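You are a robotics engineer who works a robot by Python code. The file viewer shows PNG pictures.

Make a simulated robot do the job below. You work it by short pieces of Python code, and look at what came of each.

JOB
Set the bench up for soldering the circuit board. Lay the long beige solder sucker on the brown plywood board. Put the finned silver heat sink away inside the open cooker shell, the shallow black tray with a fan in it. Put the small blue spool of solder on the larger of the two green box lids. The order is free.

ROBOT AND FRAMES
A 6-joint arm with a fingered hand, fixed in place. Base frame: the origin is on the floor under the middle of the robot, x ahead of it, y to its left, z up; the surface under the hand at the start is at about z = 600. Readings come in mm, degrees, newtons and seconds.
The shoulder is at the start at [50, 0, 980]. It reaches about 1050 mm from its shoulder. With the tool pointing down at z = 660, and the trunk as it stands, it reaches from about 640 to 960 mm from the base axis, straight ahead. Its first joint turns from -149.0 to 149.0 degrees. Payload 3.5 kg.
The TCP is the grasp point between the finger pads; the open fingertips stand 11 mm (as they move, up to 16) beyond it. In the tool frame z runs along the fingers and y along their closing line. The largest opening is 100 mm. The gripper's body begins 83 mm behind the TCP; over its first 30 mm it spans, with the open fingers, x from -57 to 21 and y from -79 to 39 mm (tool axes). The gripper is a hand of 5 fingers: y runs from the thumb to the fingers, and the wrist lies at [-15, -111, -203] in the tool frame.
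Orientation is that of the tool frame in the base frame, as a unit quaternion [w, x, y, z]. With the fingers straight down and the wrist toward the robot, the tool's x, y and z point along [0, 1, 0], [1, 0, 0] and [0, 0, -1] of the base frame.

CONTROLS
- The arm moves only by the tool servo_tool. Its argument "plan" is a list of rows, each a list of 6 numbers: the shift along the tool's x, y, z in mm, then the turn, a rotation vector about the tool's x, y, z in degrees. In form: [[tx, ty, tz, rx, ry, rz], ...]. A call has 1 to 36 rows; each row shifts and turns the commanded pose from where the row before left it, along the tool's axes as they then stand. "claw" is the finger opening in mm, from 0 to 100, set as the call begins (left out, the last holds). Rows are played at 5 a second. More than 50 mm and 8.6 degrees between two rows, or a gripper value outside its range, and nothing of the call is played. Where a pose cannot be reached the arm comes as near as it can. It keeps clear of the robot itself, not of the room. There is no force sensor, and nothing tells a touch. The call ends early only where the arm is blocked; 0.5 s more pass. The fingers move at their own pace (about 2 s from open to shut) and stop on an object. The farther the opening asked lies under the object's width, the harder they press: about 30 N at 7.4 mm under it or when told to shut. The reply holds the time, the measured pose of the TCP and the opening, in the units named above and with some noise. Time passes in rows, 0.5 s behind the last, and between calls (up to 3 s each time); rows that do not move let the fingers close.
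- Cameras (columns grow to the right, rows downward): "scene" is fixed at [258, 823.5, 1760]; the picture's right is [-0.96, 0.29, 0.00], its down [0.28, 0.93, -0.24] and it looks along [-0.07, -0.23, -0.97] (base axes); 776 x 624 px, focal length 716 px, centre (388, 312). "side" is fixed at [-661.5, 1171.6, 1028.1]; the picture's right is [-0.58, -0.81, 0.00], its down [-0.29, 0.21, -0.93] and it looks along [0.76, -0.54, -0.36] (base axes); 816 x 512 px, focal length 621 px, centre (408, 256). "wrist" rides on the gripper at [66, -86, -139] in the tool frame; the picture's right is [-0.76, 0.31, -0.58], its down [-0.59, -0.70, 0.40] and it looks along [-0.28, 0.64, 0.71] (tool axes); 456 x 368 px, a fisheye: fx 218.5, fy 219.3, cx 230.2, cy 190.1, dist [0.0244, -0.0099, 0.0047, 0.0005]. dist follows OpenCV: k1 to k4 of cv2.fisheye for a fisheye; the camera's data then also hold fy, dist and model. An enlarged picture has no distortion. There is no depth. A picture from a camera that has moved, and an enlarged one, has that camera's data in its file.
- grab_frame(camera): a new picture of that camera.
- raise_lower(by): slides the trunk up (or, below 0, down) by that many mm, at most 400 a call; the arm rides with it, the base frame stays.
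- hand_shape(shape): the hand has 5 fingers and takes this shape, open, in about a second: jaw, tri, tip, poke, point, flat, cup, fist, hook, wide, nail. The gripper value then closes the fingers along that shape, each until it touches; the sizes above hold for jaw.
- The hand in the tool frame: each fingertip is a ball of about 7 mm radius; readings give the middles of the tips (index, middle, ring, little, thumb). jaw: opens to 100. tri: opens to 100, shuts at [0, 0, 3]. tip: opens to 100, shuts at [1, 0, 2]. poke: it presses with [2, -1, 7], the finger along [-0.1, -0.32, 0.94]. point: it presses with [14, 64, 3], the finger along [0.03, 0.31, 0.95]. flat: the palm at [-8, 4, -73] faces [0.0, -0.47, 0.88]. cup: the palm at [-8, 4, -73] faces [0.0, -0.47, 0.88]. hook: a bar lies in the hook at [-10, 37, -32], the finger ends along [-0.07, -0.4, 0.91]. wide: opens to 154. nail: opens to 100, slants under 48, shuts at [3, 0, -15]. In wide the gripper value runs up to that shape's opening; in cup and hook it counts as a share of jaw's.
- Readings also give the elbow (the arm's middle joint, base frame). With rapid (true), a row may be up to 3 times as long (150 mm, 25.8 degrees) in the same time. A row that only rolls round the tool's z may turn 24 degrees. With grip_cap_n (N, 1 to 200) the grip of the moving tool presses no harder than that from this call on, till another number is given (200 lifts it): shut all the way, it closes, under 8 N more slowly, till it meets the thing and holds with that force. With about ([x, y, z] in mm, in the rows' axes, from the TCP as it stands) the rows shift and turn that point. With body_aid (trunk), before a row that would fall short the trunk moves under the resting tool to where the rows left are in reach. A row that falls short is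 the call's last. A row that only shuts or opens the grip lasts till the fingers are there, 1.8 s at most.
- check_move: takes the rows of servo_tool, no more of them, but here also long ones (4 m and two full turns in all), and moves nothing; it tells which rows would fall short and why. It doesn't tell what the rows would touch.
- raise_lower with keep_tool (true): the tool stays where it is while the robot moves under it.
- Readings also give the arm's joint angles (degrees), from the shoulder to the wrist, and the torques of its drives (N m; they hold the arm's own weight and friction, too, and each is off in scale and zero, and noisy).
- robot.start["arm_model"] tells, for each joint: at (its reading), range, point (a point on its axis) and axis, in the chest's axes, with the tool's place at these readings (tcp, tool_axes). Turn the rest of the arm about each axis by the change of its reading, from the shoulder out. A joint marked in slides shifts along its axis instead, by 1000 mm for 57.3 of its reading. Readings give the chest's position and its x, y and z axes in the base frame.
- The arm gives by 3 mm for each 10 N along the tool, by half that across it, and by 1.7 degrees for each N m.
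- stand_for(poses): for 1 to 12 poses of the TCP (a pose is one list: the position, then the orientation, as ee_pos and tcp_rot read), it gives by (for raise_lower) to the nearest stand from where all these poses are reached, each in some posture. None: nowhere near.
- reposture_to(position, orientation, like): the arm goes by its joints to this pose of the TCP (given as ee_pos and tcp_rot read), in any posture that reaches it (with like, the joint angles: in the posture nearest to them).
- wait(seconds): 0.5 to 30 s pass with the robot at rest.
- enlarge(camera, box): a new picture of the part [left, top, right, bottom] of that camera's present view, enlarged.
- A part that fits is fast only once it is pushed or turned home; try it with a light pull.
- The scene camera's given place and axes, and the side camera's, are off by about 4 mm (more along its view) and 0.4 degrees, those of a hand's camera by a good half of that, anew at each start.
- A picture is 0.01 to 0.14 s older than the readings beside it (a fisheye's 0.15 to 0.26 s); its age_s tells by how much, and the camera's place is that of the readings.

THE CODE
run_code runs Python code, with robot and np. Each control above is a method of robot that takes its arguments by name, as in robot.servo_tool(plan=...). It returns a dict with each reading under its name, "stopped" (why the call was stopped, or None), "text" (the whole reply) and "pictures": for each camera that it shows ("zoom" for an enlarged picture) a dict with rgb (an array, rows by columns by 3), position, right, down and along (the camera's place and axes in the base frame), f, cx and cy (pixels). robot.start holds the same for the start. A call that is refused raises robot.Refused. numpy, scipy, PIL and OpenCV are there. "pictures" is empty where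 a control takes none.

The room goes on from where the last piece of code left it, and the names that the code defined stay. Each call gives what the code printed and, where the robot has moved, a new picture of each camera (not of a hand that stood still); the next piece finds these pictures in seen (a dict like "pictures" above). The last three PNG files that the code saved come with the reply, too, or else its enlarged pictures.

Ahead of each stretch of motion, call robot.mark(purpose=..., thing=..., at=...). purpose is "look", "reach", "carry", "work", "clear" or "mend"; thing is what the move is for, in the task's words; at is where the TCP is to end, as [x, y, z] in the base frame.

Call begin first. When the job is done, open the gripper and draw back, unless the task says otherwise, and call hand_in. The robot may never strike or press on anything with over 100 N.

Request:
begin()

```text
The code runs in /workdir/runs/start0.
clock: 0.0
ee_pos: [194.1, 589.1, 878.6]
tcp_rot: [0.0, 0.707, 0.707, -0.001]
gripper_width: 100.0
shape: jaw
fingertips: [[5.5, 54.7, 0.4], [-12.0, 57.3, 4.7], [-27.6, 57.0, 0.2], [-43.6, 53.3, -20.2], [0.2, -58.3, 2.6]]
joint angles: [-86.8, 100.2, 0.0, 5.9, -37.2, -96.2, 81.4]
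joint torques: [2.31, 14.57, 0.57, 4.63, -1.07, 0.23, 0.17]
elbow: [73.8, 477.0, 1066.3]
trunk travel left (down, up): [-475.0, 235.0]
chest position: [-0.4, 1.2, 979.0]
chest axes: [[1.0, 0.0, 0.0005], [0.0, 1.0, -0.0021], [-0.0005, 0.0021, 1.0]]
at 0 s; pictures: scene, wrist, side
```

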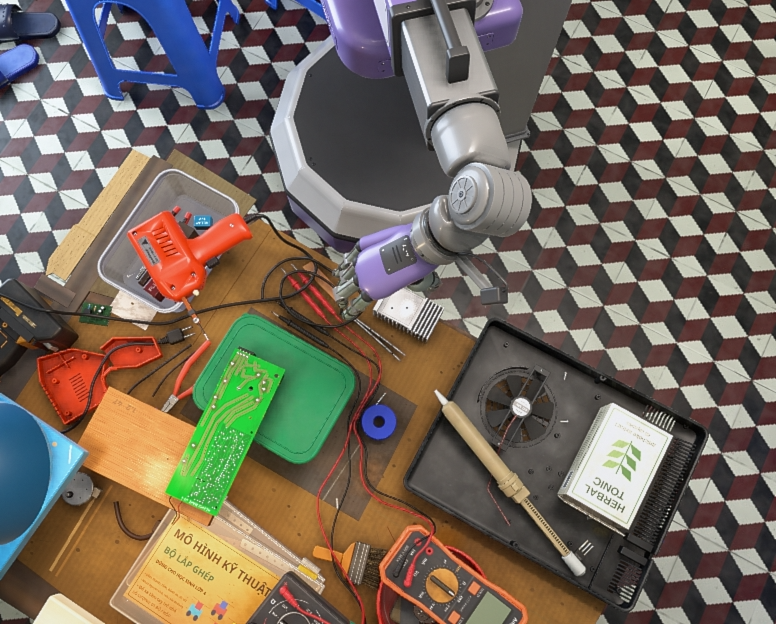

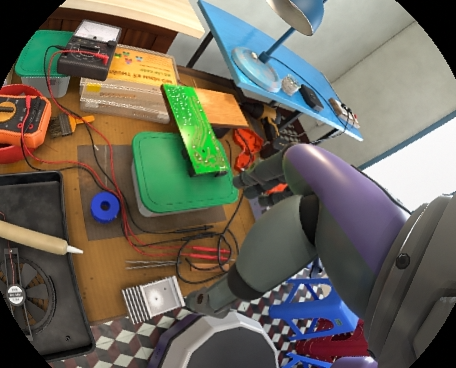

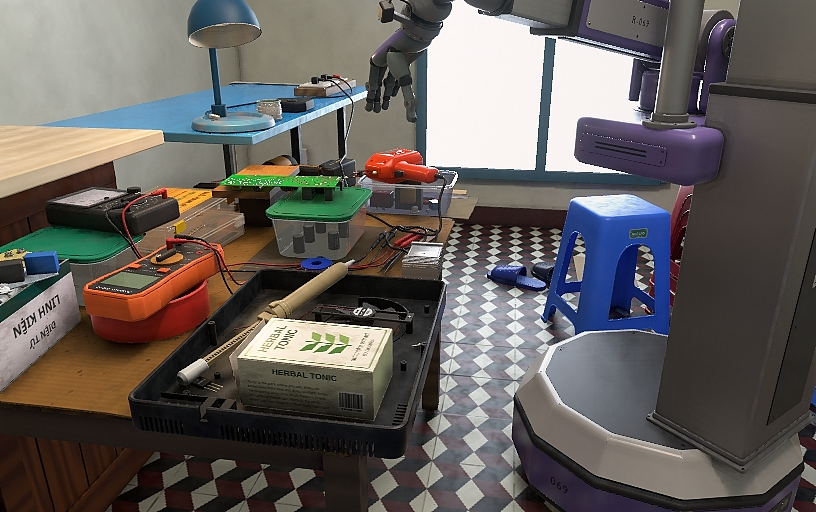

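```python
import numpy as np, json
from PIL import Image
S=robot.start
print({k:(v if k not in('pictures',) else None) for k,v in S.items()})
for c,p in S['pictures'].items():
    print(c,{k:v for k,v in p.items() if k!='rgb'})
def save(p,name,sc=1):
    im=Image.fromarray(p['rgb'].astype(np.uint8))
    if sc!=1: im=im.resize((int(im.width*sc),int(im.height*sc)),Image.LANCZOS)
    im.save(name)
z=robot.enlarge(camera='scene',box=[0,312,388,624]);save(z['pictures']['zoom'],'a.png')
print({k:v for k,v in z['pictures']['zoom'].items() if k!='rgb'},z['pictures']['zoom']['rgb'].shape)
z=robot.enlarge(camera='scene',box=[340,280,728,624]);save(z['pictures']['zoom'],'b.png')
z=robot.enlarge(camera='side',box=[0,140,460,480]);save(z['pictures']['zoom'],'c.png')
```

```text
{'stopped': None, 'text': 'clock: 0.0\nee_pos: [194.1, 589.1, 878.6]\ntcp_rot: [0.0, 0.707, 0.707, -0.001]\ngripper_width: 100.0\nshape: jaw\nfingertips: [[5.5, 54.7, 0.4], [-12.0, 57.3, 4.7], [-27.6, 57.0, 0.2], [-43.6, 53.3, -20.2], [0.2, -58.3, 2.6]]\njoint angles: [-86.8, 100.2, 0.0, 5.9, -37.2, -96.2, 81.4]\njoint torques: [2.31, 14.57, 0.57, 4.63, -1.07, 0.23, 0.17]\nelbow: [73.8, 477.0, 1066.3]\ntrunk travel left (down, up): [-475.0, 235.0]\nchest position: [-0.4, 1.2, 979.0]\nchest axes: [[1.0, 0.0, 0.0005], [0.0, 1.0, -0.0021], [-0.0005, 0.0021, 1.0]]', 'clock': 0.0, 'ee_pos': [194.1, 589.1, 878.6], 'tcp_rot': [0.0, 0.707, 0.707, -0.001], 'gripper_width': 100.0, 'shape': 'jaw', 'fingertips': [[5.5, 54.7, 0.4], [-12.0, 57.3, 4.7], [-27.6, 57.0, 0.2], [-43.6, 53.3, -20.2], [0.2, -58.3, 2.6]], 'joint angles': [-86.8, 100.2, 0.0, 5.9, -37.2, -96.2, 81.4], 'joint torques': [2.31, 14.57, 0.57, 4.63, -1.07, 0.23, 0.17], 'elbow': [73.8, 477.0, 1066.3], 'trunk travel left (down, up)': [-475.0, 235.0], 'chest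 position': [-0.4, 1.2, 979.0], 'chest axes': [[1.0, 0.0, 0.0005], [0.0, 1.0, -0.0021], [-0.0005, 0.0021, 1.0]], 'pictures': None, 'arm_model': {'at': [-86.83, 100.22, 0.0, 5.86, -37.18, -96.2, 81.35], 'range': [[-147.0, 147.0], [38.0, 138.0], [0.0, 0.0], [0.0, 19.0], [-164.0, 164.0], [-115.0, 115.0], [-172.0, 172.0]], 'point': [[50.4, -1.8, -129.7], [50.5, -2.0, 0.3], [70.1, 351.6, 64.9], [76.8, 471.7, 86.8], [76.8, 471.7, 86.8], [82.2, 570.0, 104.7], [121.3, 570.1, 52.8]], 'axis': [[-0.0005, 0.0021, -1.0], [0.9985, -0.0554, -0.0006], [0.0, 0.0, 0.0], [0.0546, 0.9823, 0.1794], [0.0546, 0.9823, 0.1794], [0.7899, -0.1524, 0.5941], [0.6014, 0.0024, -0.799]], 'slides': [False, False, False, True, False, False, False], 'tcp': [193.3, 585.6, -98.2], 'tool_axes': [[0.0002, 1.0, 0.0032], [1.0, -0.0002, -0.0006], [-0.0006, 0.0032, -1.0]]}}
scene {'position': array([ 258. ,  823.5, 1760. ]), 'right': array([-0.9576,  0.2882,  0.    ]), 'down': array([ 0.2794,  0.9284, -0.245 ]), 'along': array([-0.0706, -0.2346, -0.9695]), 'f': 716.0, 'cx': 388.0, 'cy': 312.0, 'age_s': 0.033}
wrist {'position': array([ 105.9,  655.5, 1018.7]), 'right': array([ 0.3058, -0.7573,  0.5771]), 'down': array([-0.7038, -0.5881, -0.3987]), 'along': array([ 0.6412, -0.2842, -0.7128]), 'f': 218.5, 'cx': 230.2, 'cy': 190.1, 'fy': 219.3, 'dist': array([ 0.0244, -0.0099,  0.0047,  0.0005]), 'model': 'fisheye', 'age_s': 0.23}
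side {'position': array([-661.5, 1171.6, 1028.1]), 'right': array([-0.5831, -0.8124,  0.    ]), 'down': array([-0.2908,  0.2087, -0.9338]), 'along': array([ 0.7586, -0.5445, -0.3579]), 'f': 621.3, 'cx': 408.0, 'cy': 256.0, 'age_s': 0.037}
{'position': array([ 258. ,  823.5, 1760. ]), 'right': array([-0.9576,  0.2882,  0.    ]), 'down': array([ 0.2794,  0.9284, -0.245 ]), 'along': array([-0.0706, -0.2346, -0.9695]), 'f': 1432.0, 'cx': 776.0, 'cy': 0.0, 'age_s': 0.033} (624, 776, 3)
at 0 s; pictures: a.png, b.png, c.png
```

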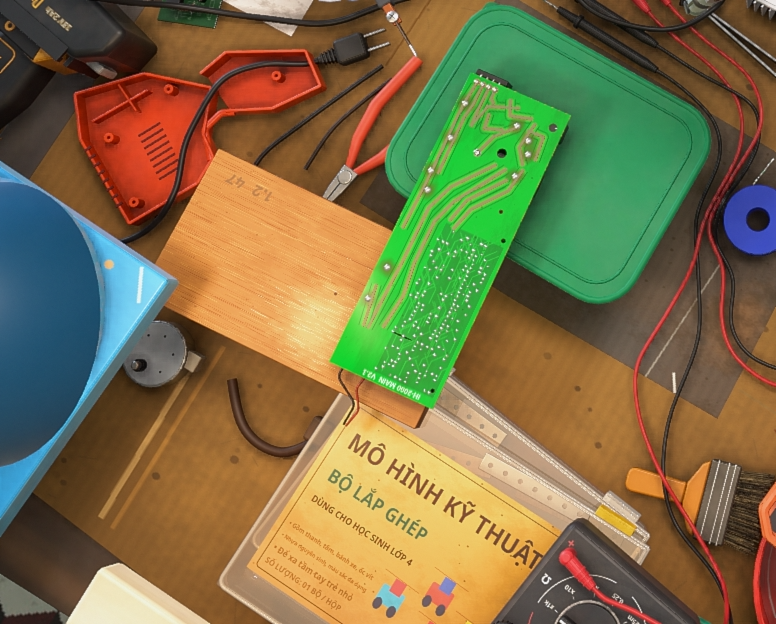

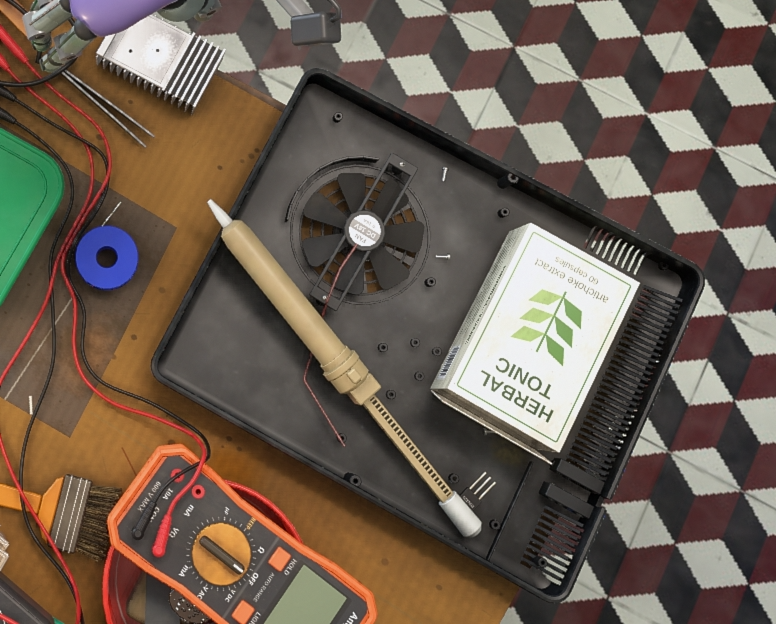

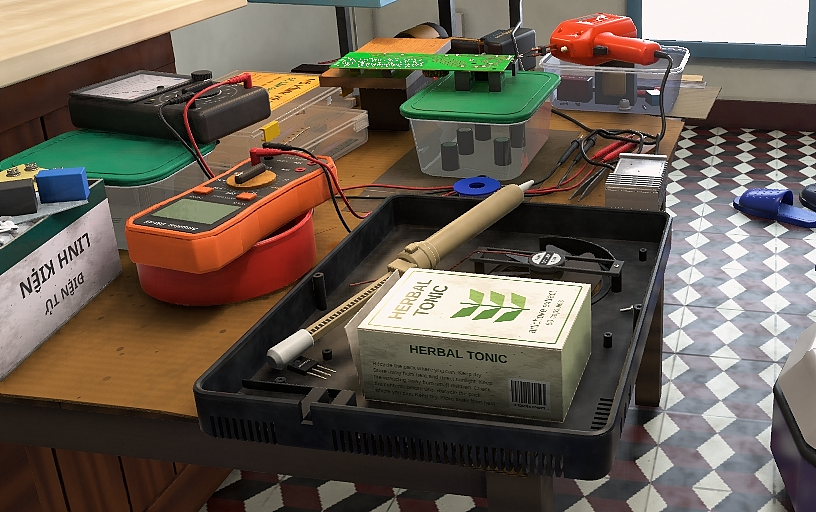

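```python
Z={}
def zoom(cam,box,name):
    z=robot.enlarge(camera=cam,box=box)['pictures']['zoom']; save(z,name+'.png'); Z[name]=z
    print(name,z['rgb'].shape,z['f'],z['cx'],z['cy'])
    return z
zoom('wrist',[0,0,180,145],'w1')
zoom('wrist',[110,60,290,230],'w2')
zoom('side',[0,160,240,340],'s1')
```

```text
w1 (456, 456, 3) 236.0 505.9 505.9
w2 (456, 456, 3) 449.2 313.4 351.2
s1 (512, 816, 3) 1767.1 1160.5 273.1
at 0 s; pictures: w1.png, w2.png, s1.png
```

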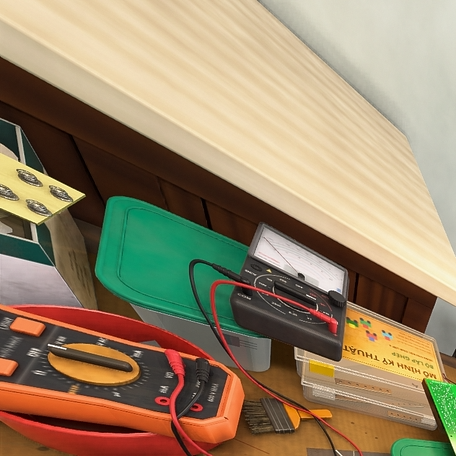

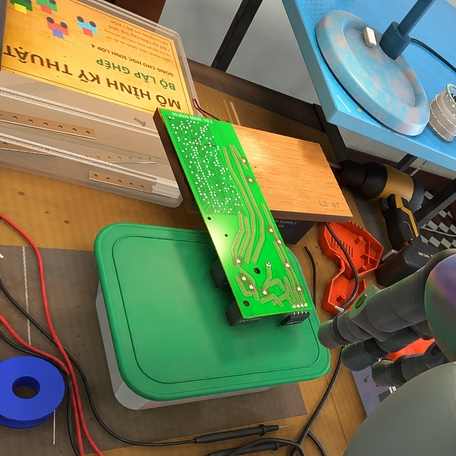

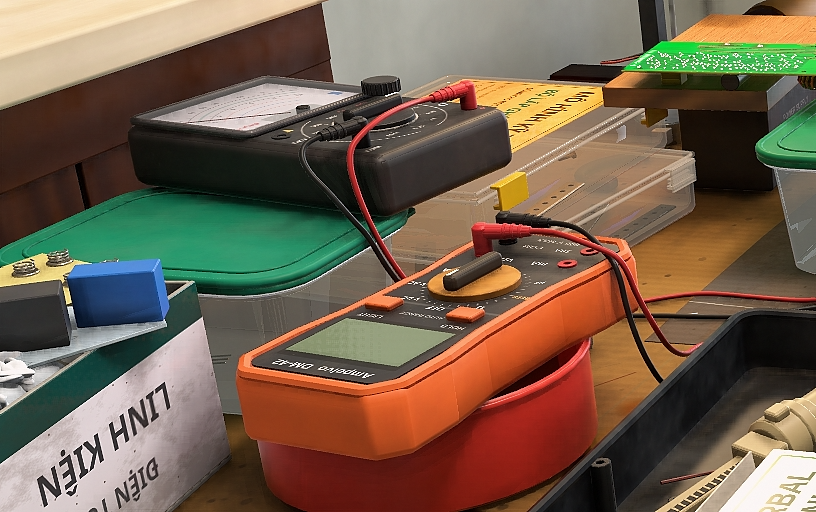

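```python
import cv2
def ray(p,u,v):
    if p.get('model')=='fisheye':
        K=np.array([[p['f'],0,p['cx']],[0,p['fy'],p['cy']],[0,0,1.]])
        x,y=cv2.fisheye.undistortPoints(np.array([[[u,v]]],float),K,np.array(p['dist']))[0,0]
    else:
        x=(u-p['cx'])/p['f'];y=(v-p['cy'])/p['f']
    d=x*np.array(p['right'])+y*np.array(p['down'])+np.array(p['along'])
    return np.array(p['position'],float),d/np.linalg.norm(d)
def onz(p,u,v,z):
    o,d=ray(p,u,v);return o+d*(z-o[2])/d[2]
def tri(*obs):
    A=np.zeros((3,3));b=np.zeros(3);R=[]
    for p,u,v in obs:
        o,d=ray(p,u,v);M=np.eye(3)-np.outer(d,d);A+=M;b+=M@o;R.append((o,M))
    X=np.linalg.solve(A,b)
    return X.round(1),[round(float(np.linalg.norm(M@(X-o))),1) for o,M in R]
def proj(p,X):
    X=np.atleast_2d(np.array(X,float))-np.array(p['position'])
    c=np.stack([X@np.array(p['right']),X@np.array(p['down']),X@np.array(p['along'])],1)
    if p.get('model')=='fisheye':
        r=np.hypot(c[:,0],c[:,1]);th=np.arctan2(r,c[:,2]);k=p['dist']
        td=th*(1+k[0]*th**2+k[1]*th**4+k[2]*th**6+k[3]*th**8)
        return np.stack([p['cx']+p['f']*td*c[:,0]/r,p['cy']+p['fy']*td*c[:,1]/r],1)
    return np.stack([p['cx']+p['f']*c[:,0]/c[:,2],p['cy']+p['f']*c[:,1]/c[:,2]],1)
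P0=S['pictures']
def ortho(p,z,x0,x1,y0,y1,res=0.5):
    # image with +y up?  rows: x from x1 (top) to x0; cols: y from y1 (left) to y0
    xs=np.arange(x1,x0,-res);ys=np.arange(y1,y0,-res)
    G=np.stack([np.repeat(xs,len(ys)),np.tile(ys,len(xs)),np.full(len(xs)*len(ys),z)],1)
    uv=proj(p,G).reshape(len(xs),len(ys),2).astype(np.float32)
    return cv2.remap(p['rgb'].astype(np.uint8),uv[...,0],uv[...,1],cv2.INTER_CUBIC)
zoom('scene',[360,270,460,350],'hs')
zoom('side',[380,220,476,290],'hs_s')
zoom('wrist',[110,265,200,335],'hs_w')
for k in ['w1','w2','hs_w']:print({a:b for a,b in Z[k].items() if a!='rgb'})
```

```text
hs (624, 776, 3) 5556.2 217.3 327.5
hs_s (512, 816, 3) 4544.1 261.7 263.3
hs_w (456, 456, 3) 785.7 569.4 -254.3
{'position': array([ 105.9,  655.5, 1018.7]), 'right': array([ 0.3058, -0.7573,  0.5771]), 'down': array([-0.7038, -0.5881, -0.3987]), 'along': array([ 0.6412, -0.2842, -0.7128]), 'f': 236.0, 'cx': 505.9, 'cy': 505.9, 'age_s': 0.23}
{'position': array([ 105.9,  655.5, 1018.7]), 'right': array([ 0.3058, -0.7573,  0.5771]), 'down': array([-0.7038, -0.5881, -0.3987]), 'along': array([ 0.6412, -0.2842, -0.7128]), 'f': 449.2, 'cx': 313.4, 'cy': 351.2, 'age_s': 0.23}
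{'position': array([ 105.9,  655.5, 1018.7]), 'right': array([ 0.3058, -0.7573,  0.5771]), 'down': array([-0.7038, -0.5881, -0.3987]), 'along': array([ 0.6412, -0.2842, -0.7128]), 'f': 785.7, 'cx': 569.4, 'cy': -254.3, 'age_s': 0.23}
at 0 s; pictures: hs.png, hs_s.png, hs_w.png
```

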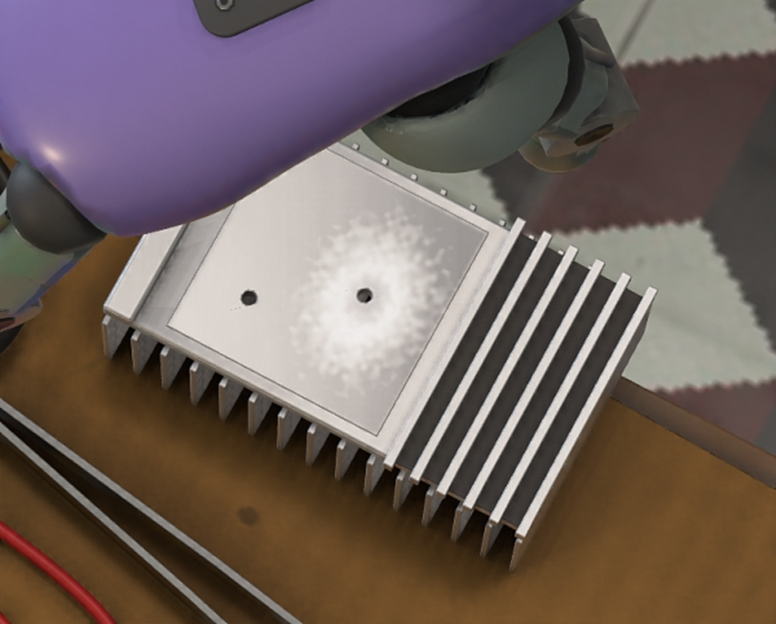

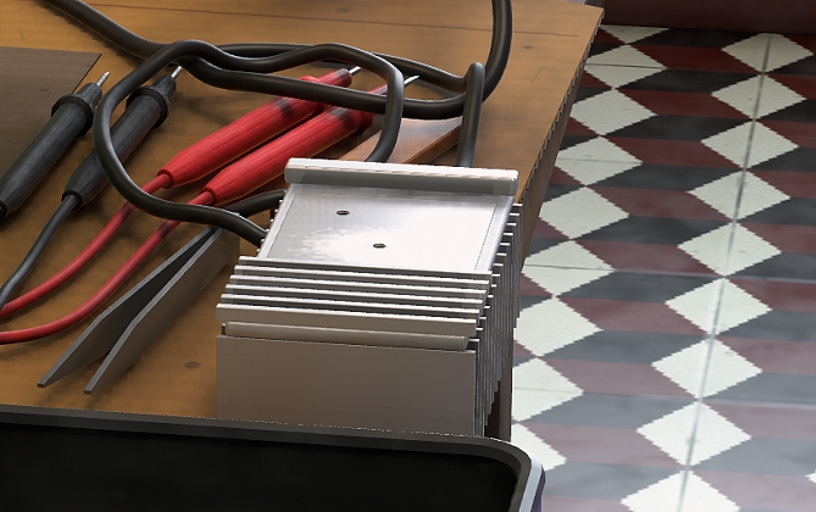

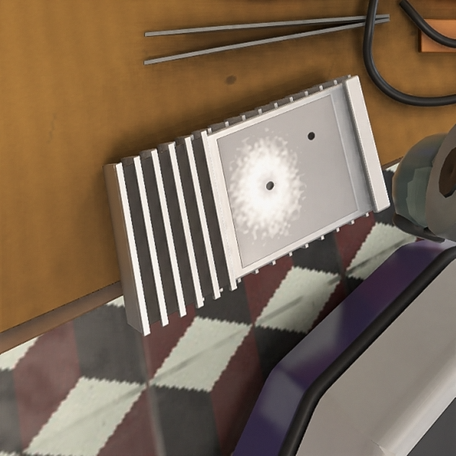

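```python
a,b,c=Z['hs'],Z['hs_s'],Z['hs_w']
print('hole1',tri((a,249,297),(b,342,212),(c,311,135)))
print('hole2',tri((a,364,295),(b,380,245),(c,270,185)))
print('hole1 ab',tri((a,249,297),(b,342,212)),'ac',tri((a,249,297),(c,311,135)),'bc',tri((b,342,212),(c,311,135)))
print('c1',tri((a,520,537),(b,217,307),(c,117,164)))
print('c2',tri((a,655,290),(b,477,321),(c,145,333)))
print('c3',tri((a,104,308),(b,289,158),(c,358,76)))
print('c4',tri((b,518,171),(c,390,206)))
print('foot',tri((a,511,571),(c,105,166)))
print('dot',tri((a,248,516),(b,193,364),(c,231,79)))
zoom('scene',[335,385,425,460],'sp')
zoom('side',[280,235,376,300],'sp_s')
zoom('wrist',[70,175,140,240],'sp_w')
```

```text
hole1 (array([170.3, 547.8, 644.1]), [2.2, 2.3, 3.4])
hole2 (array([147.4, 553.8, 643.8]), [2.5, 2.1, 3.6])
hole1 ab (array([169.1, 550.1, 644.2]), [1.1, 1.1]) ac (array([169.2, 550.4, 657.5]), [2.0, 2.0]) bc (array([172.8, 545.8, 642.3]), [2.3, 2.3])
c1 (array([132. , 611.9, 645.6]), [2.9, 2.3, 4.2])
c2 (array([ 90.1, 570.3, 646.3]), [3.2, 1.4, 3.8])
c3 (array([199.5, 542.3, 648.4]), [2.0, 2.6, 3.7])
c4 (array([161.8, 500.1, 646.7]), [2.0, 2.0])
foot (array([131.6, 610.6, 611.9]), [3.8, 3.8])
dot (array([181.6, 584.3, 608.7]), [2.6, 2.4, 4.0])
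sp (624, 776, 3) 5957.2 454.6 -607.4
sp_s (512, 816, 3) 4893.6 1038.2 165.4
sp_w (456, 456, 3) 973.3 881.2 131.7
at 0 s; pictures: sp.png, sp_s.png, sp_w.png
```

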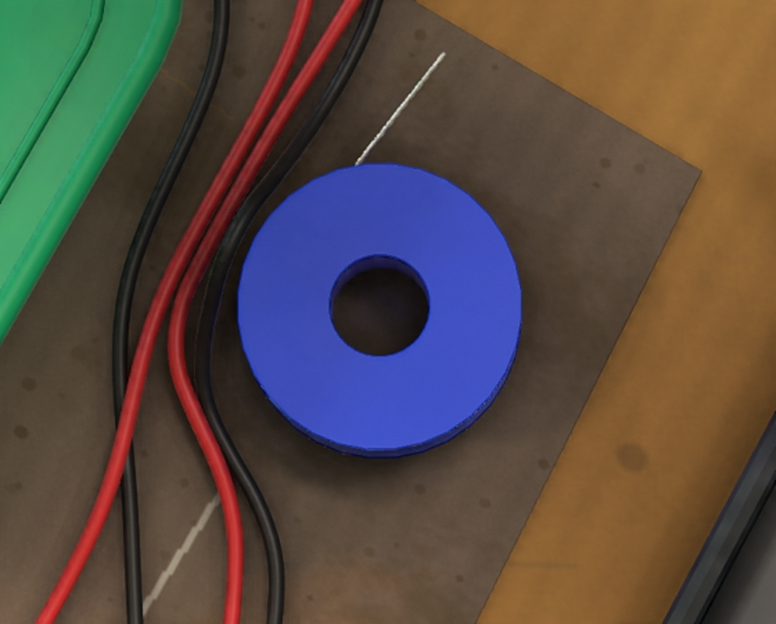

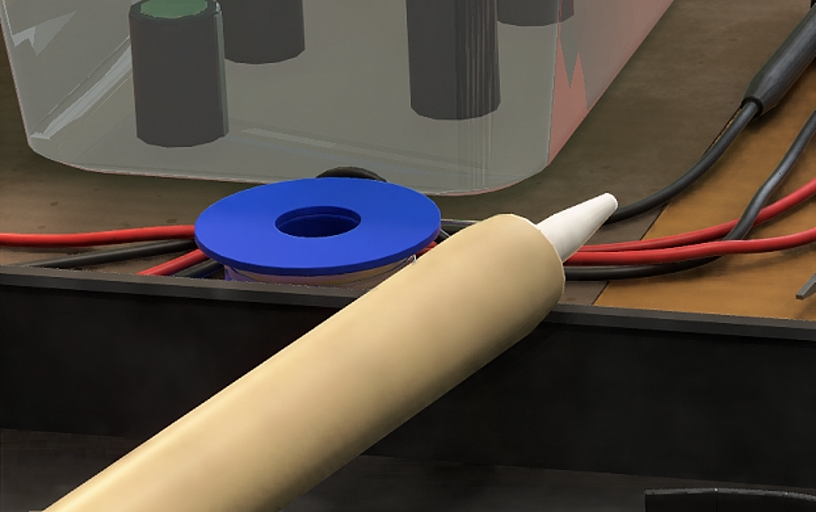

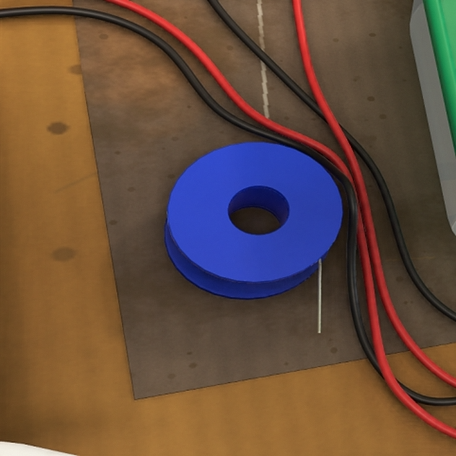

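```python
zoom('scene',[40,350,260,530],'pl')
zoom('side',[180,140,370,240],'pl_s')
zoom('wrist',[155,60,275,180],'pl_w')
```

```text
pl (624, 776, 3) 2482.2 1213.1 -131.7
pl_s (512, 816, 3) 2668.1 979.2 539.5
pl_w (456, 456, 3) 698.7 287.5 488.0
at 0 s; pictures: pl.png, pl_s.png, pl_w.png
```

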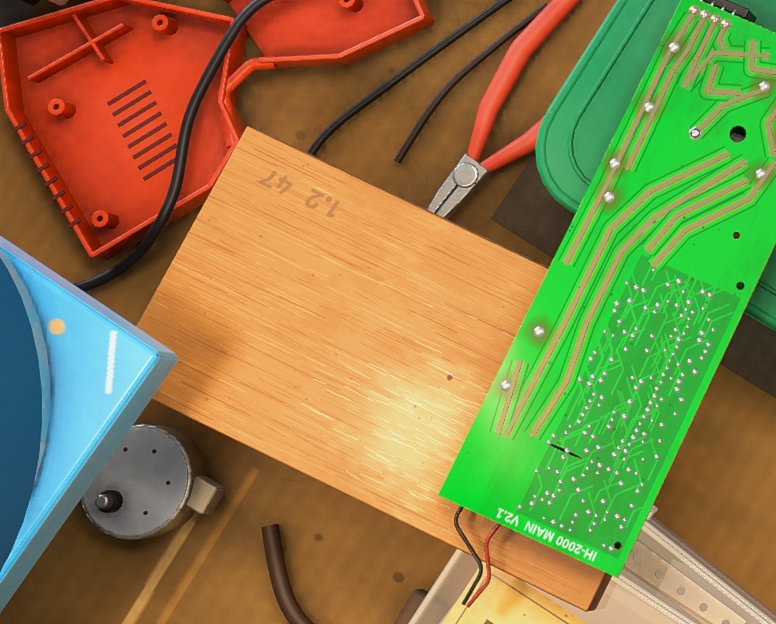

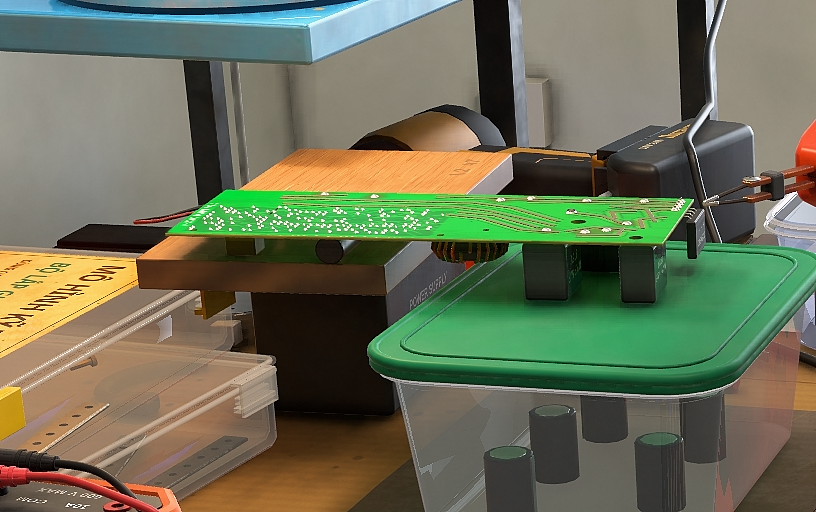

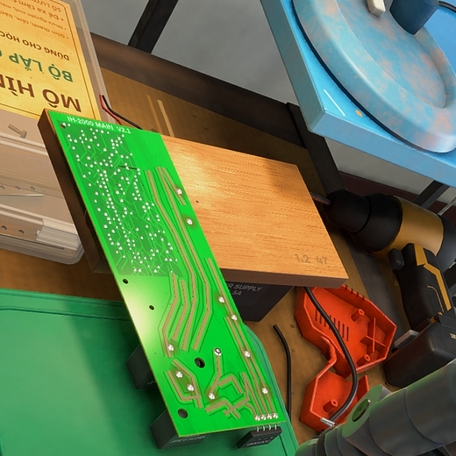

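```python
zoom('scene',[400,375,610,590],'su')
zoom('side',[160,245,380,400],'su_s')
zoom('wrist',[0,165,130,365],'su_w')
```

```text
su (624, 776, 3) 2078.1 48.4 -182.8
su_s (512, 816, 3) 2052.2 863.8 36.3
su_w (456, 456, 3) 195.9 419.9 35.7
at 0 s; pictures: su.png, su_s.png, su_w.png
```

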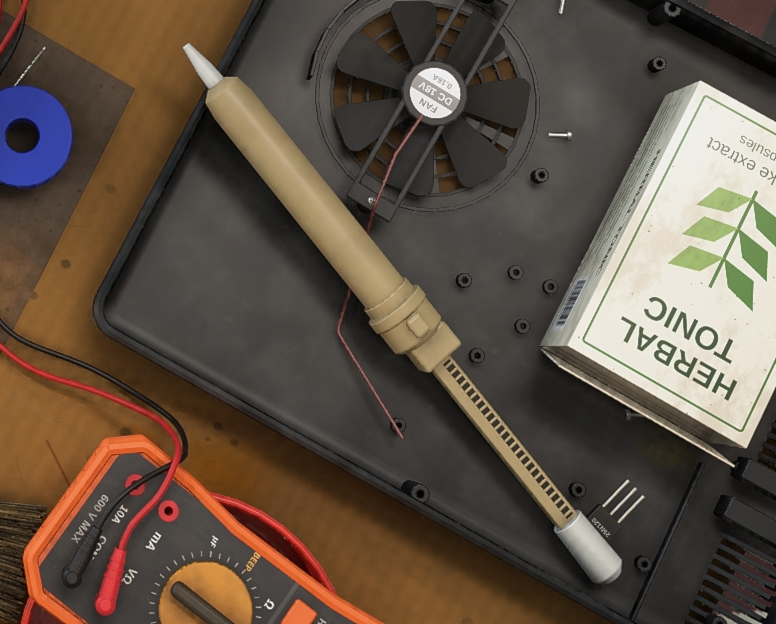

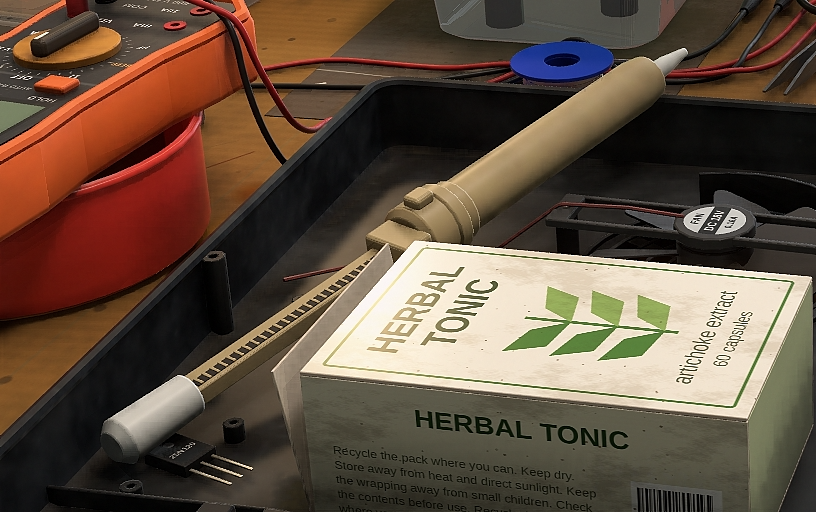

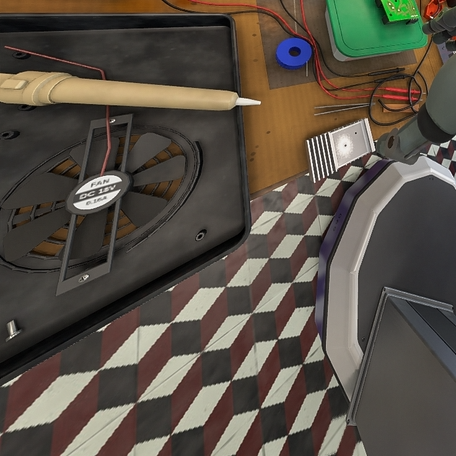

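```python
from scipy.spatial.transform import Rotation as Rot
def Rq(q): return Rot.from_quat([q[1],q[2],q[3],q[0]]).as_matrix()
def qR(R):
    x,y,z,w=Rot.from_matrix(R).as_quat(); return [w,x,y,z]
from PIL import ImageDraw
def overlay(p,pts,name,r=3,lines=None):
    im=Image.fromarray(p['rgb'].astype(np.uint8));d=ImageDraw.Draw(im)
    if len(pts):
      for i,(u,v) in enumerate(proj(p,pts)):
        d.ellipse([u-r,v-r,u+r,v+r],outline=(255,0,255));d.text((u+r+1,v),str(i),fill=(255,255,0))
    for L in (lines or []):
        d.line([tuple(x) for x in proj(p,L)],fill=(0,255,255))
    im.save(name)
tips=np.array(S['ee_pos'])+np.array(S['fingertips'])@Rq(S['tcp_rot']).T
zoom('side',[345,55,457,130],'h_s');zoom('scene',[320,240,440,336],'h');zoom('wrist',[170,150,310,330],'h_w')
overlay(Z['h_s'],tips,'h_s.png');overlay(Z['h'],tips,'h.png');overlay(Z['h_w'],tips,'h_w.png')
print(tips)
```

```text
h_s (512, 816, 3) 4241.1 455.8 1372.2
h (624, 776, 3) 4630.2 439.7 467.2
h_w (456, 456, 3) 472.5 200.3 90.9
[[248.79937401 594.59937401 878.11485237]
 [251.39330689 577.09330689 873.83593592]
 [251.09968771 561.49968771 878.35841628]
 [247.4285617  545.5285617  898.78623966]
 [135.79638061 589.29638061 876.08218334]]
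at 0 s; pictures: h_s.png, h.png, h_w.png
```

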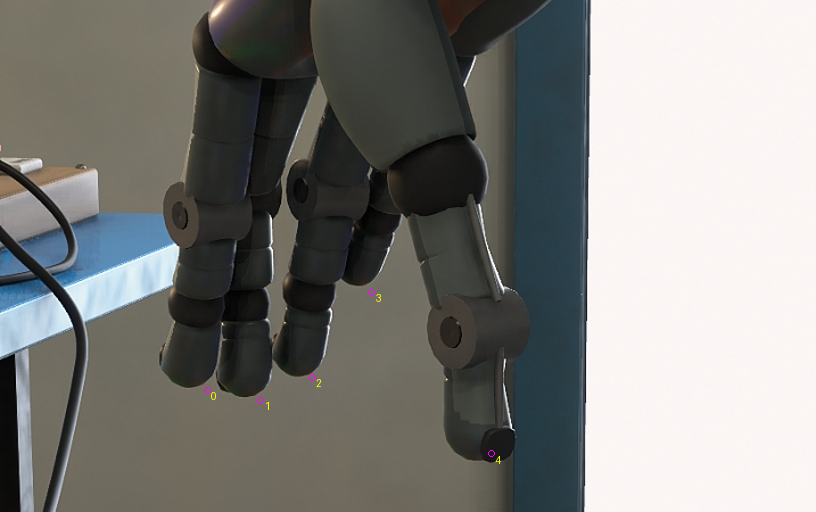

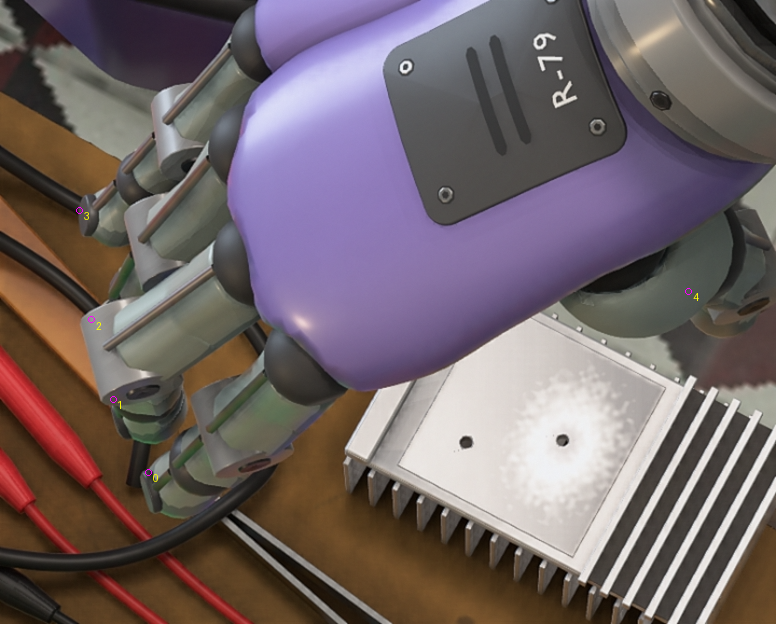

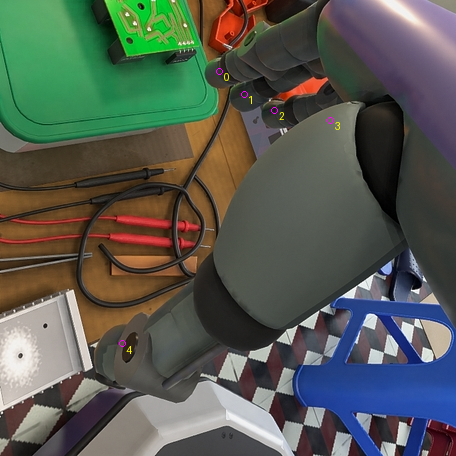

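```python
from scipy.optimize import least_squares
CAM={'hs':'scene','sp':'scene','pl':'scene','su':'scene','h':'scene','hs_s':'side','sp_s':'side','pl_s':'side','su_s':'side','h_s':'side','s1':'side',
     'hs_w':'wrist','sp_w':'wrist','pl_w':'wrist','su_w':'wrist','h_w':'wrist','w1':'wrist','w2':'wrist'}
OBS={
'hole1':[('hs',249,297),('hs_s',342,212),('hs_w',311,135)],
'hole2':[('hs',364,295),('hs_s',380,245),('hs_w',270,185)],
'c1':[('hs',520,537),('hs_s',217,307),('hs_w',117,164)],
'c2':[('hs',655,290),('hs_s',477,321),('hs_w',145,333)],
'c3':[('hs',104,308),('hs_s',289,158),('hs_w',358,76)],
'dot':[('hs',248,516),('hs_s',193,364),('hs_w',231,79)],
'spool':[('sp',379.5,305),('sp_s',318,221.5),('sp_w',258.5,210)],
'matc':[('sp',702,172),('sp_w',135,399)],
'wire':[('sp',444,53),('sp_w',319,333)],
'nozzle':[('su',187,46),('su_s',686,52),('su_w',260,102)],
'plyA':[('pl',247,126),('pl_s',512,153),('pl_w',348,277)],
'plyB':[('pl_s',299,149),('pl_w',297,165)],
'plyC':[('pl',591,611),('pl_s',137,260)],
'pcb1':[('pl',439,494),('pl_s',225,190),('pl_w',161,133)],
'pcb2':[('pl',620,576),('pl_s',166,233),('pl_w',47,109)],
'pcbh':[('pl',738,133),('pl_s',580,222),('pl_w',200,363)],
'pcbh2':[('pl',740,286),('pl_w',125,280)],
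'sol1':[('pl',539,331),('pl_s',374,196),('pl_w',190,222)],
'blue':[('pl',177,356),('pl_s',309,28),('pl_w',326,112)],
'fan':[('su',435,92),('su_s',714,220),('su_w',100,192)],
'scr':[('su',372,201),('su_w',113,121)],
}
KN=[('h_s',188,360,0),('h_s',245,370,1),('h_s',298,350,2),('h_s',361,262,3),('h_s',473,433,4),('h',172,486,0),('h',107,219,3)]
names=['scene','side','wrist']
def corr(p,c,cam):
    q=dict(p)
    B=np.stack([p['right'],p['down'],p['along']],1)
    B2=B@Rot.from_rotvec(np.radians(c[3:6])).as_matrix()
    q['position']=np.array(p['position'])+B@c[:3]
    q['right'],q['down'],q['along']=B2.T
    return q
KNOWN=[(n,u,v,tips[i]) for n,u,v,i in KN]
def ba(verbose=True):
    keys=list(OBS)
    X0=np.array([tri(*[(Z[n],u,v) for n,u,v in OBS[k]])[0] for k in keys])
    wv=sorted({tuple(np.round(Z[n]['position'],0)) for k in keys for n,u,v in OBS[k] if CAM[n]=='wrist'})
    def res(x):
        C={n:x[6*i:6*i+6] for i,n in enumerate(names)};X=x[18:].reshape(-1,3);r=[]
        cc={n:corr(Z[n],C[CAM[n]],CAM[n]) for n in CAM}
        for k,Xi in zip(keys,X):
            for n,u,v in OBS[k]:
                o,d=ray(cc[n],u,v);e=np.cross(d,Xi-o);r+=list(e/(0.7 if CAM[n]!='wrist' else 1.0))
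        for n,u,v,Xi in KNOWN:
            o,d=ray(cc[n],u,v);r+=list(np.cross(d,Xi-o)/1.5)
        for n in names:
            s=np.array([3,3,5,.3,.3,.3])*(0.6 if n=='wrist' else 1)
            r+=list(C[n]/s)
        return np.array(r)
    s=least_squares(res,np.r_[np.zeros(18),X0.ravel()],loss='soft_l1',f_scale=2)
    C={n:s.x[6*i:6*i+6] for i,n in enumerate(names)}
    X=dict(zip(keys,s.x[18:].reshape(-1,3)))
    if verbose:
        for n in names:print(n,C[n].round(2))
        for k in keys:print(k,X[k].round(1),tri(*[(corr(Z[n],C[CAM[n]],0),u,v) for n,u,v in OBS[k]])[1])
    return C,X
C,X=ba()
def cz(n): return corr(Z[n],C[CAM[n]],0)
```

```text
scene [-0.95 -0.93 -0.31  0.07 -0.24 -0.12]
side [ 2.05  1.91  2.96 -0.22  0.11 -0.06]
wrist [-0.77 -1.28  0.25 -0.11 -0.06  0.07]
hole1 [172.8 543.1 634.8] [0.3, 0.2, 0.1]
hole2 [149.5 549.3 634.8] [0.1, 0.0, 0.1]
c1 [133.8 608.4 637.5] [0.3, 0.1, 0.3]
c2 [ 91.2 566.2 638. ] [0.1, 0.5, 0.4]
c3 [202.6 537.4 638.9] [0.2, 0.3, 0.5]
dot [184.  580.2 599.6] [0.1, 0.1, 0.1]
spool [244.6 711.4 623.2] [0.2, 0.3, 0.4]
matc [176.9 702.1 597.7] [0.2, 0.2]
wire [219.1 668.2 618.1] [0.0, 0.0]
nozzle [147.5 693.8 655. ] [0.4, 0.8, 0.8]
plyA [614.6 555.4 704.5] [0.7, 0.6, 1.1]
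plyB [690.7 642.5 704. ] [0.0, 0.0]
plyC [518.3 791.3 704.5] [0.2, 0.2]
pcb1 [564.  730.  719.4] [0.4, 0.5, 0.2]
pcb2 [500.2 782.4 719.7] [0.6, 0.2, 0.6]
pcbh [411.5 621.  719.2] [0.2, 0.2, 0.3]
pcbh2 [426.  683.5 719.5] [0.4, 0.4]
sol1 [510.2 677.7 719.5] [0.2, 0.5, 0.5]
blue [633.5 653.7 778.6] [1.7, 0.8, 2.3]
fan [ 23.8 753.7 630.6] [0.3, 1.0, 1.0]
scr [ 74.4 798.9 626.1] [0.1, 0.1]
at 0 s; pictures: none, as the robot has not moved
```

```python
zoom('scene',[0,130,270,350],'gun');CAM['gun']='scene'
zoom('wrist',[5,20,125,100],'w3');CAM['w3']='wrist'
zoom('side',[0,200,160,300],'s2');CAM['s2']='side'
```

```text
gun (624, 776, 3) 2030.9 1100.5 516.2
w3 (456, 456, 3) 272.5 584.1 584.1
s2 (512, 816, 3) 3168.4 2080.8 286.6
at 0 s; pictures: gun.png, w3.png, s2.png
```

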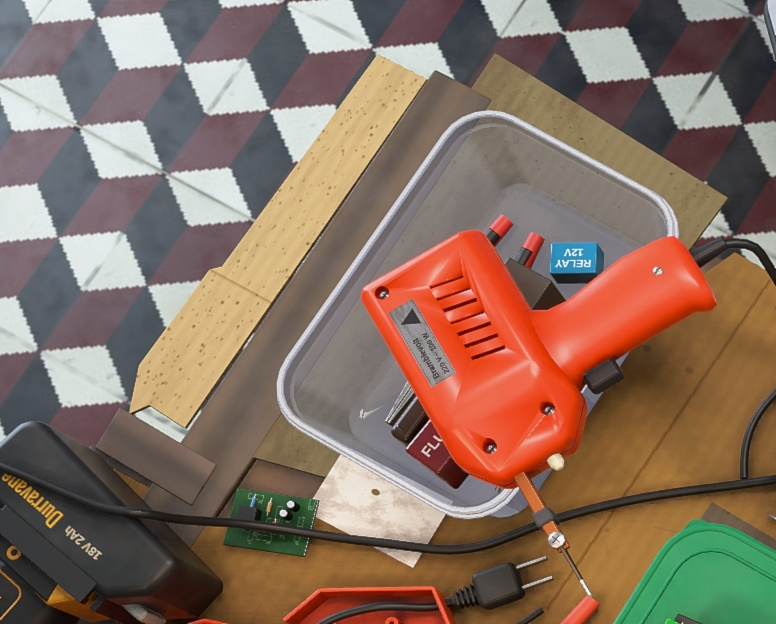

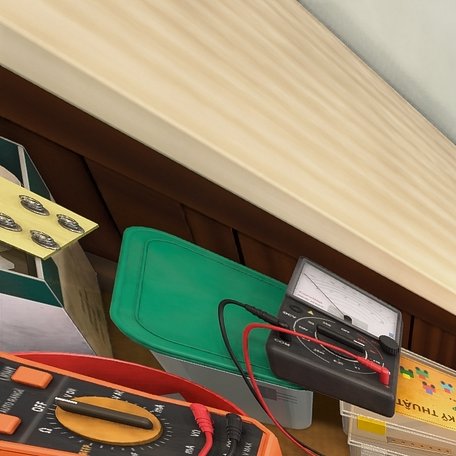

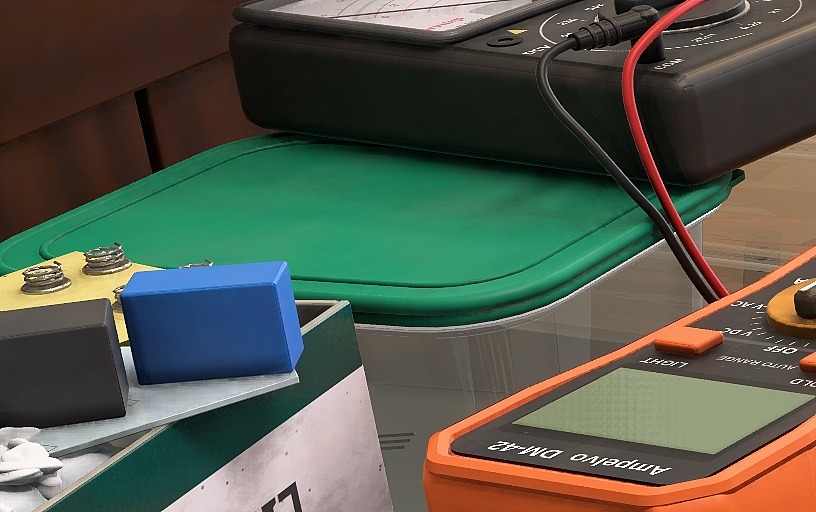

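```python
def orth(p,z,x0,x1,y0,y1,res=0.5,grid=50):
    # like the scene camera: right = -x, down = +y
    xs=np.arange(x1,x0,-res);ys=np.arange(y0,y1,res)
    XX,YY=np.meshgrid(xs,ys)
    G=np.stack([XX.ravel(),YY.ravel(),np.full(XX.size,z)],1)
    uv=proj(p,G).reshape(len(ys),len(xs),2).astype(np.float32)
    im=Image.fromarray(cv2.remap(p['rgb'].astype(np.uint8),uv[...,0],uv[...,1],cv2.INTER_CUBIC));d=ImageDraw.Draw(im,'RGBA')
    if grid:
        for x in np.arange(np.ceil(x0/grid)*grid,x1,grid):
            d.line([((x1-x)/res,0),((x1-x)/res,im.height)],fill=(255,255,255,70));d.text(((x1-x)/res+2,0),str(int(x)),fill=(255,255,0))
        for y in np.arange(np.ceil(y0/grid)*grid,y1,grid):
            d.line([(0,(y-y0)/res),(im.width,(y-y0)/res)],fill=(255,255,255,70));d.text((0,(y-y0)/res+2),str(int(y)),fill=(255,255,0))
    return im
def hcat(ims):
    W=sum(i.width for i in ims);H=max(i.height for i in ims);o=Image.new('RGB',(W,H));x=0
    for i in ims:o.paste(i,(x,0));x+=i.width
    return o
for n in names: Z[n]=P0[n];CAM[n]=n
hcat([orth(cz('s1'),685,100,480,900,1280,0.7),orth(cz('w1'),685,100,480,900,1280,0.7)]).save('o1.png')
hcat([orth(cz('scene'),690,220,520,520,820,0.7),orth(cz('pl_s'),690,220,520,520,820,0.7),orth(cz('w2'),690,220,520,520,820,0.7)]).save('o2.png')
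```

```text
at 0 s; pictures: o1.png, o2.png
```

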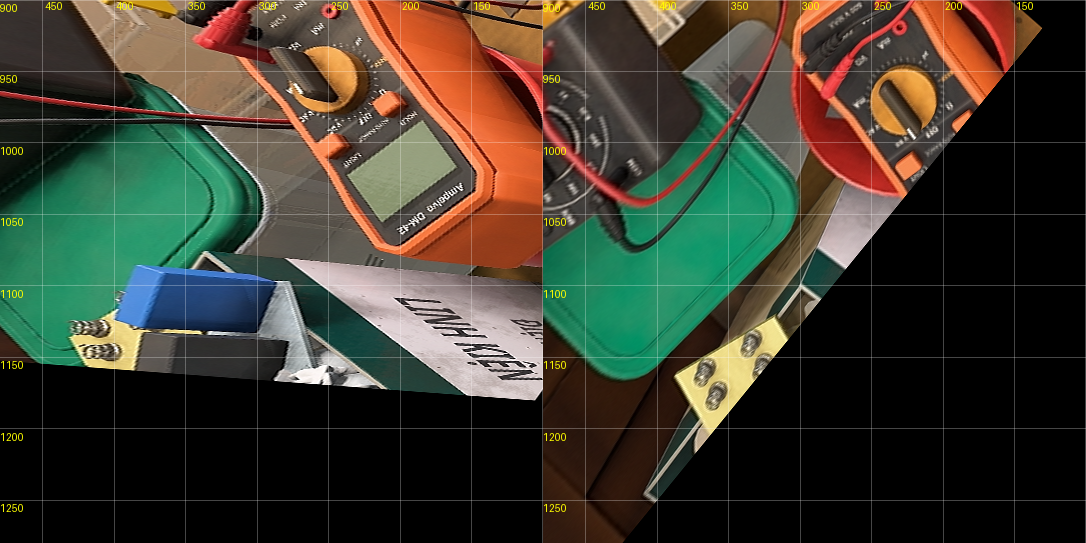

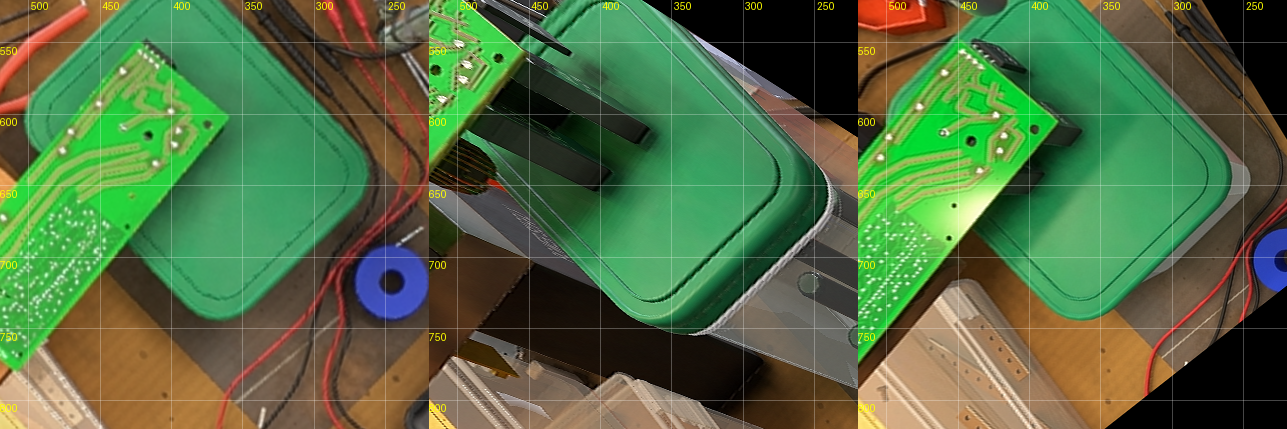

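```python
hcat([orth(cz('s1'),682,270,570,900,1200,0.6),orth(cz('w1'),682,270,570,900,1200,0.6)]).save('o1.png')
hcat([orth(cz('scene'),690,230,530,470,770,0.6),orth(cz('w2'),690,230,530,470,770,0.6)]).save('o2.png')
orth(cz('scene'),704,300,850,350,900,0.6).save('o3.png')
```

```text
at 0 s; pictures: o1.png, o2.png, o3.png
```

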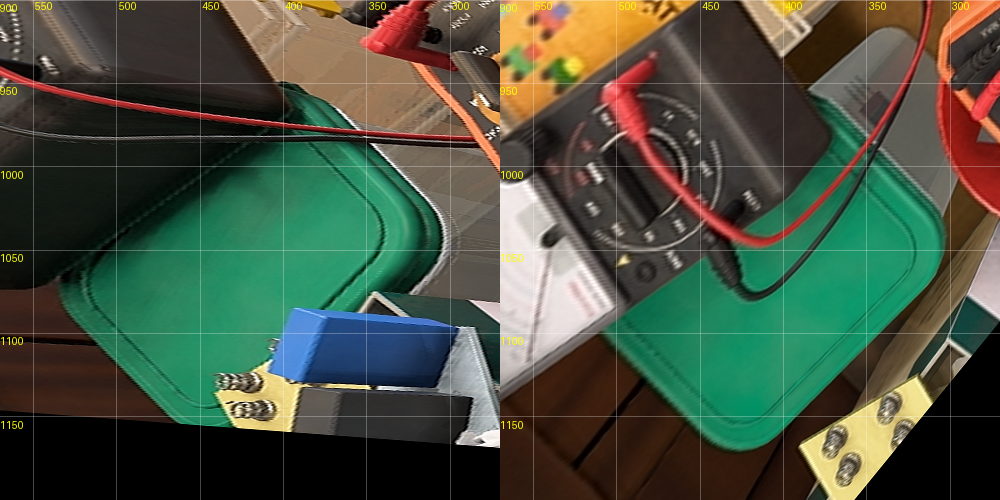

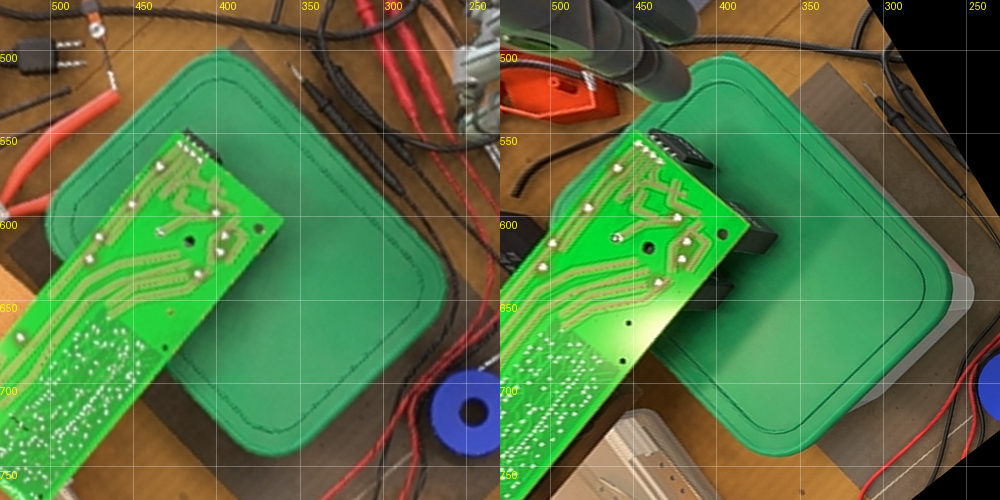

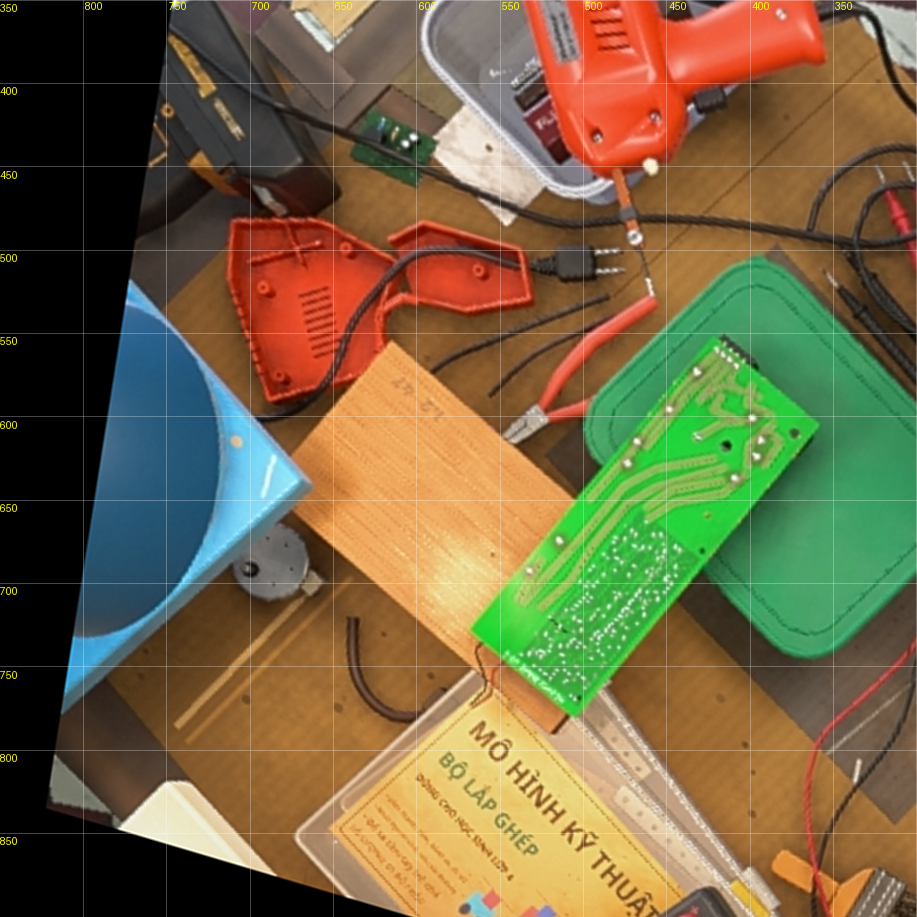

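```python
zoom('side',[130,0,380,160],'lamp_s');CAM['lamp_s']='side'
zoom('wrist',[200,0,350,130],'lamp_w');CAM['lamp_w']='wrist'
zoom('scene',[0,370,250,624],'lamp');CAM['lamp']='scene'
```

```text
lamp_s (512, 816, 3) 1988.0 897.6 819.2
lamp_w (456, 456, 3) 434.0 85.1 578.2
lamp (624, 776, 3) 1759.0 953.2 -142.5
at 0 s; pictures: lamp_s.png, lamp_w.png, lamp.png
```

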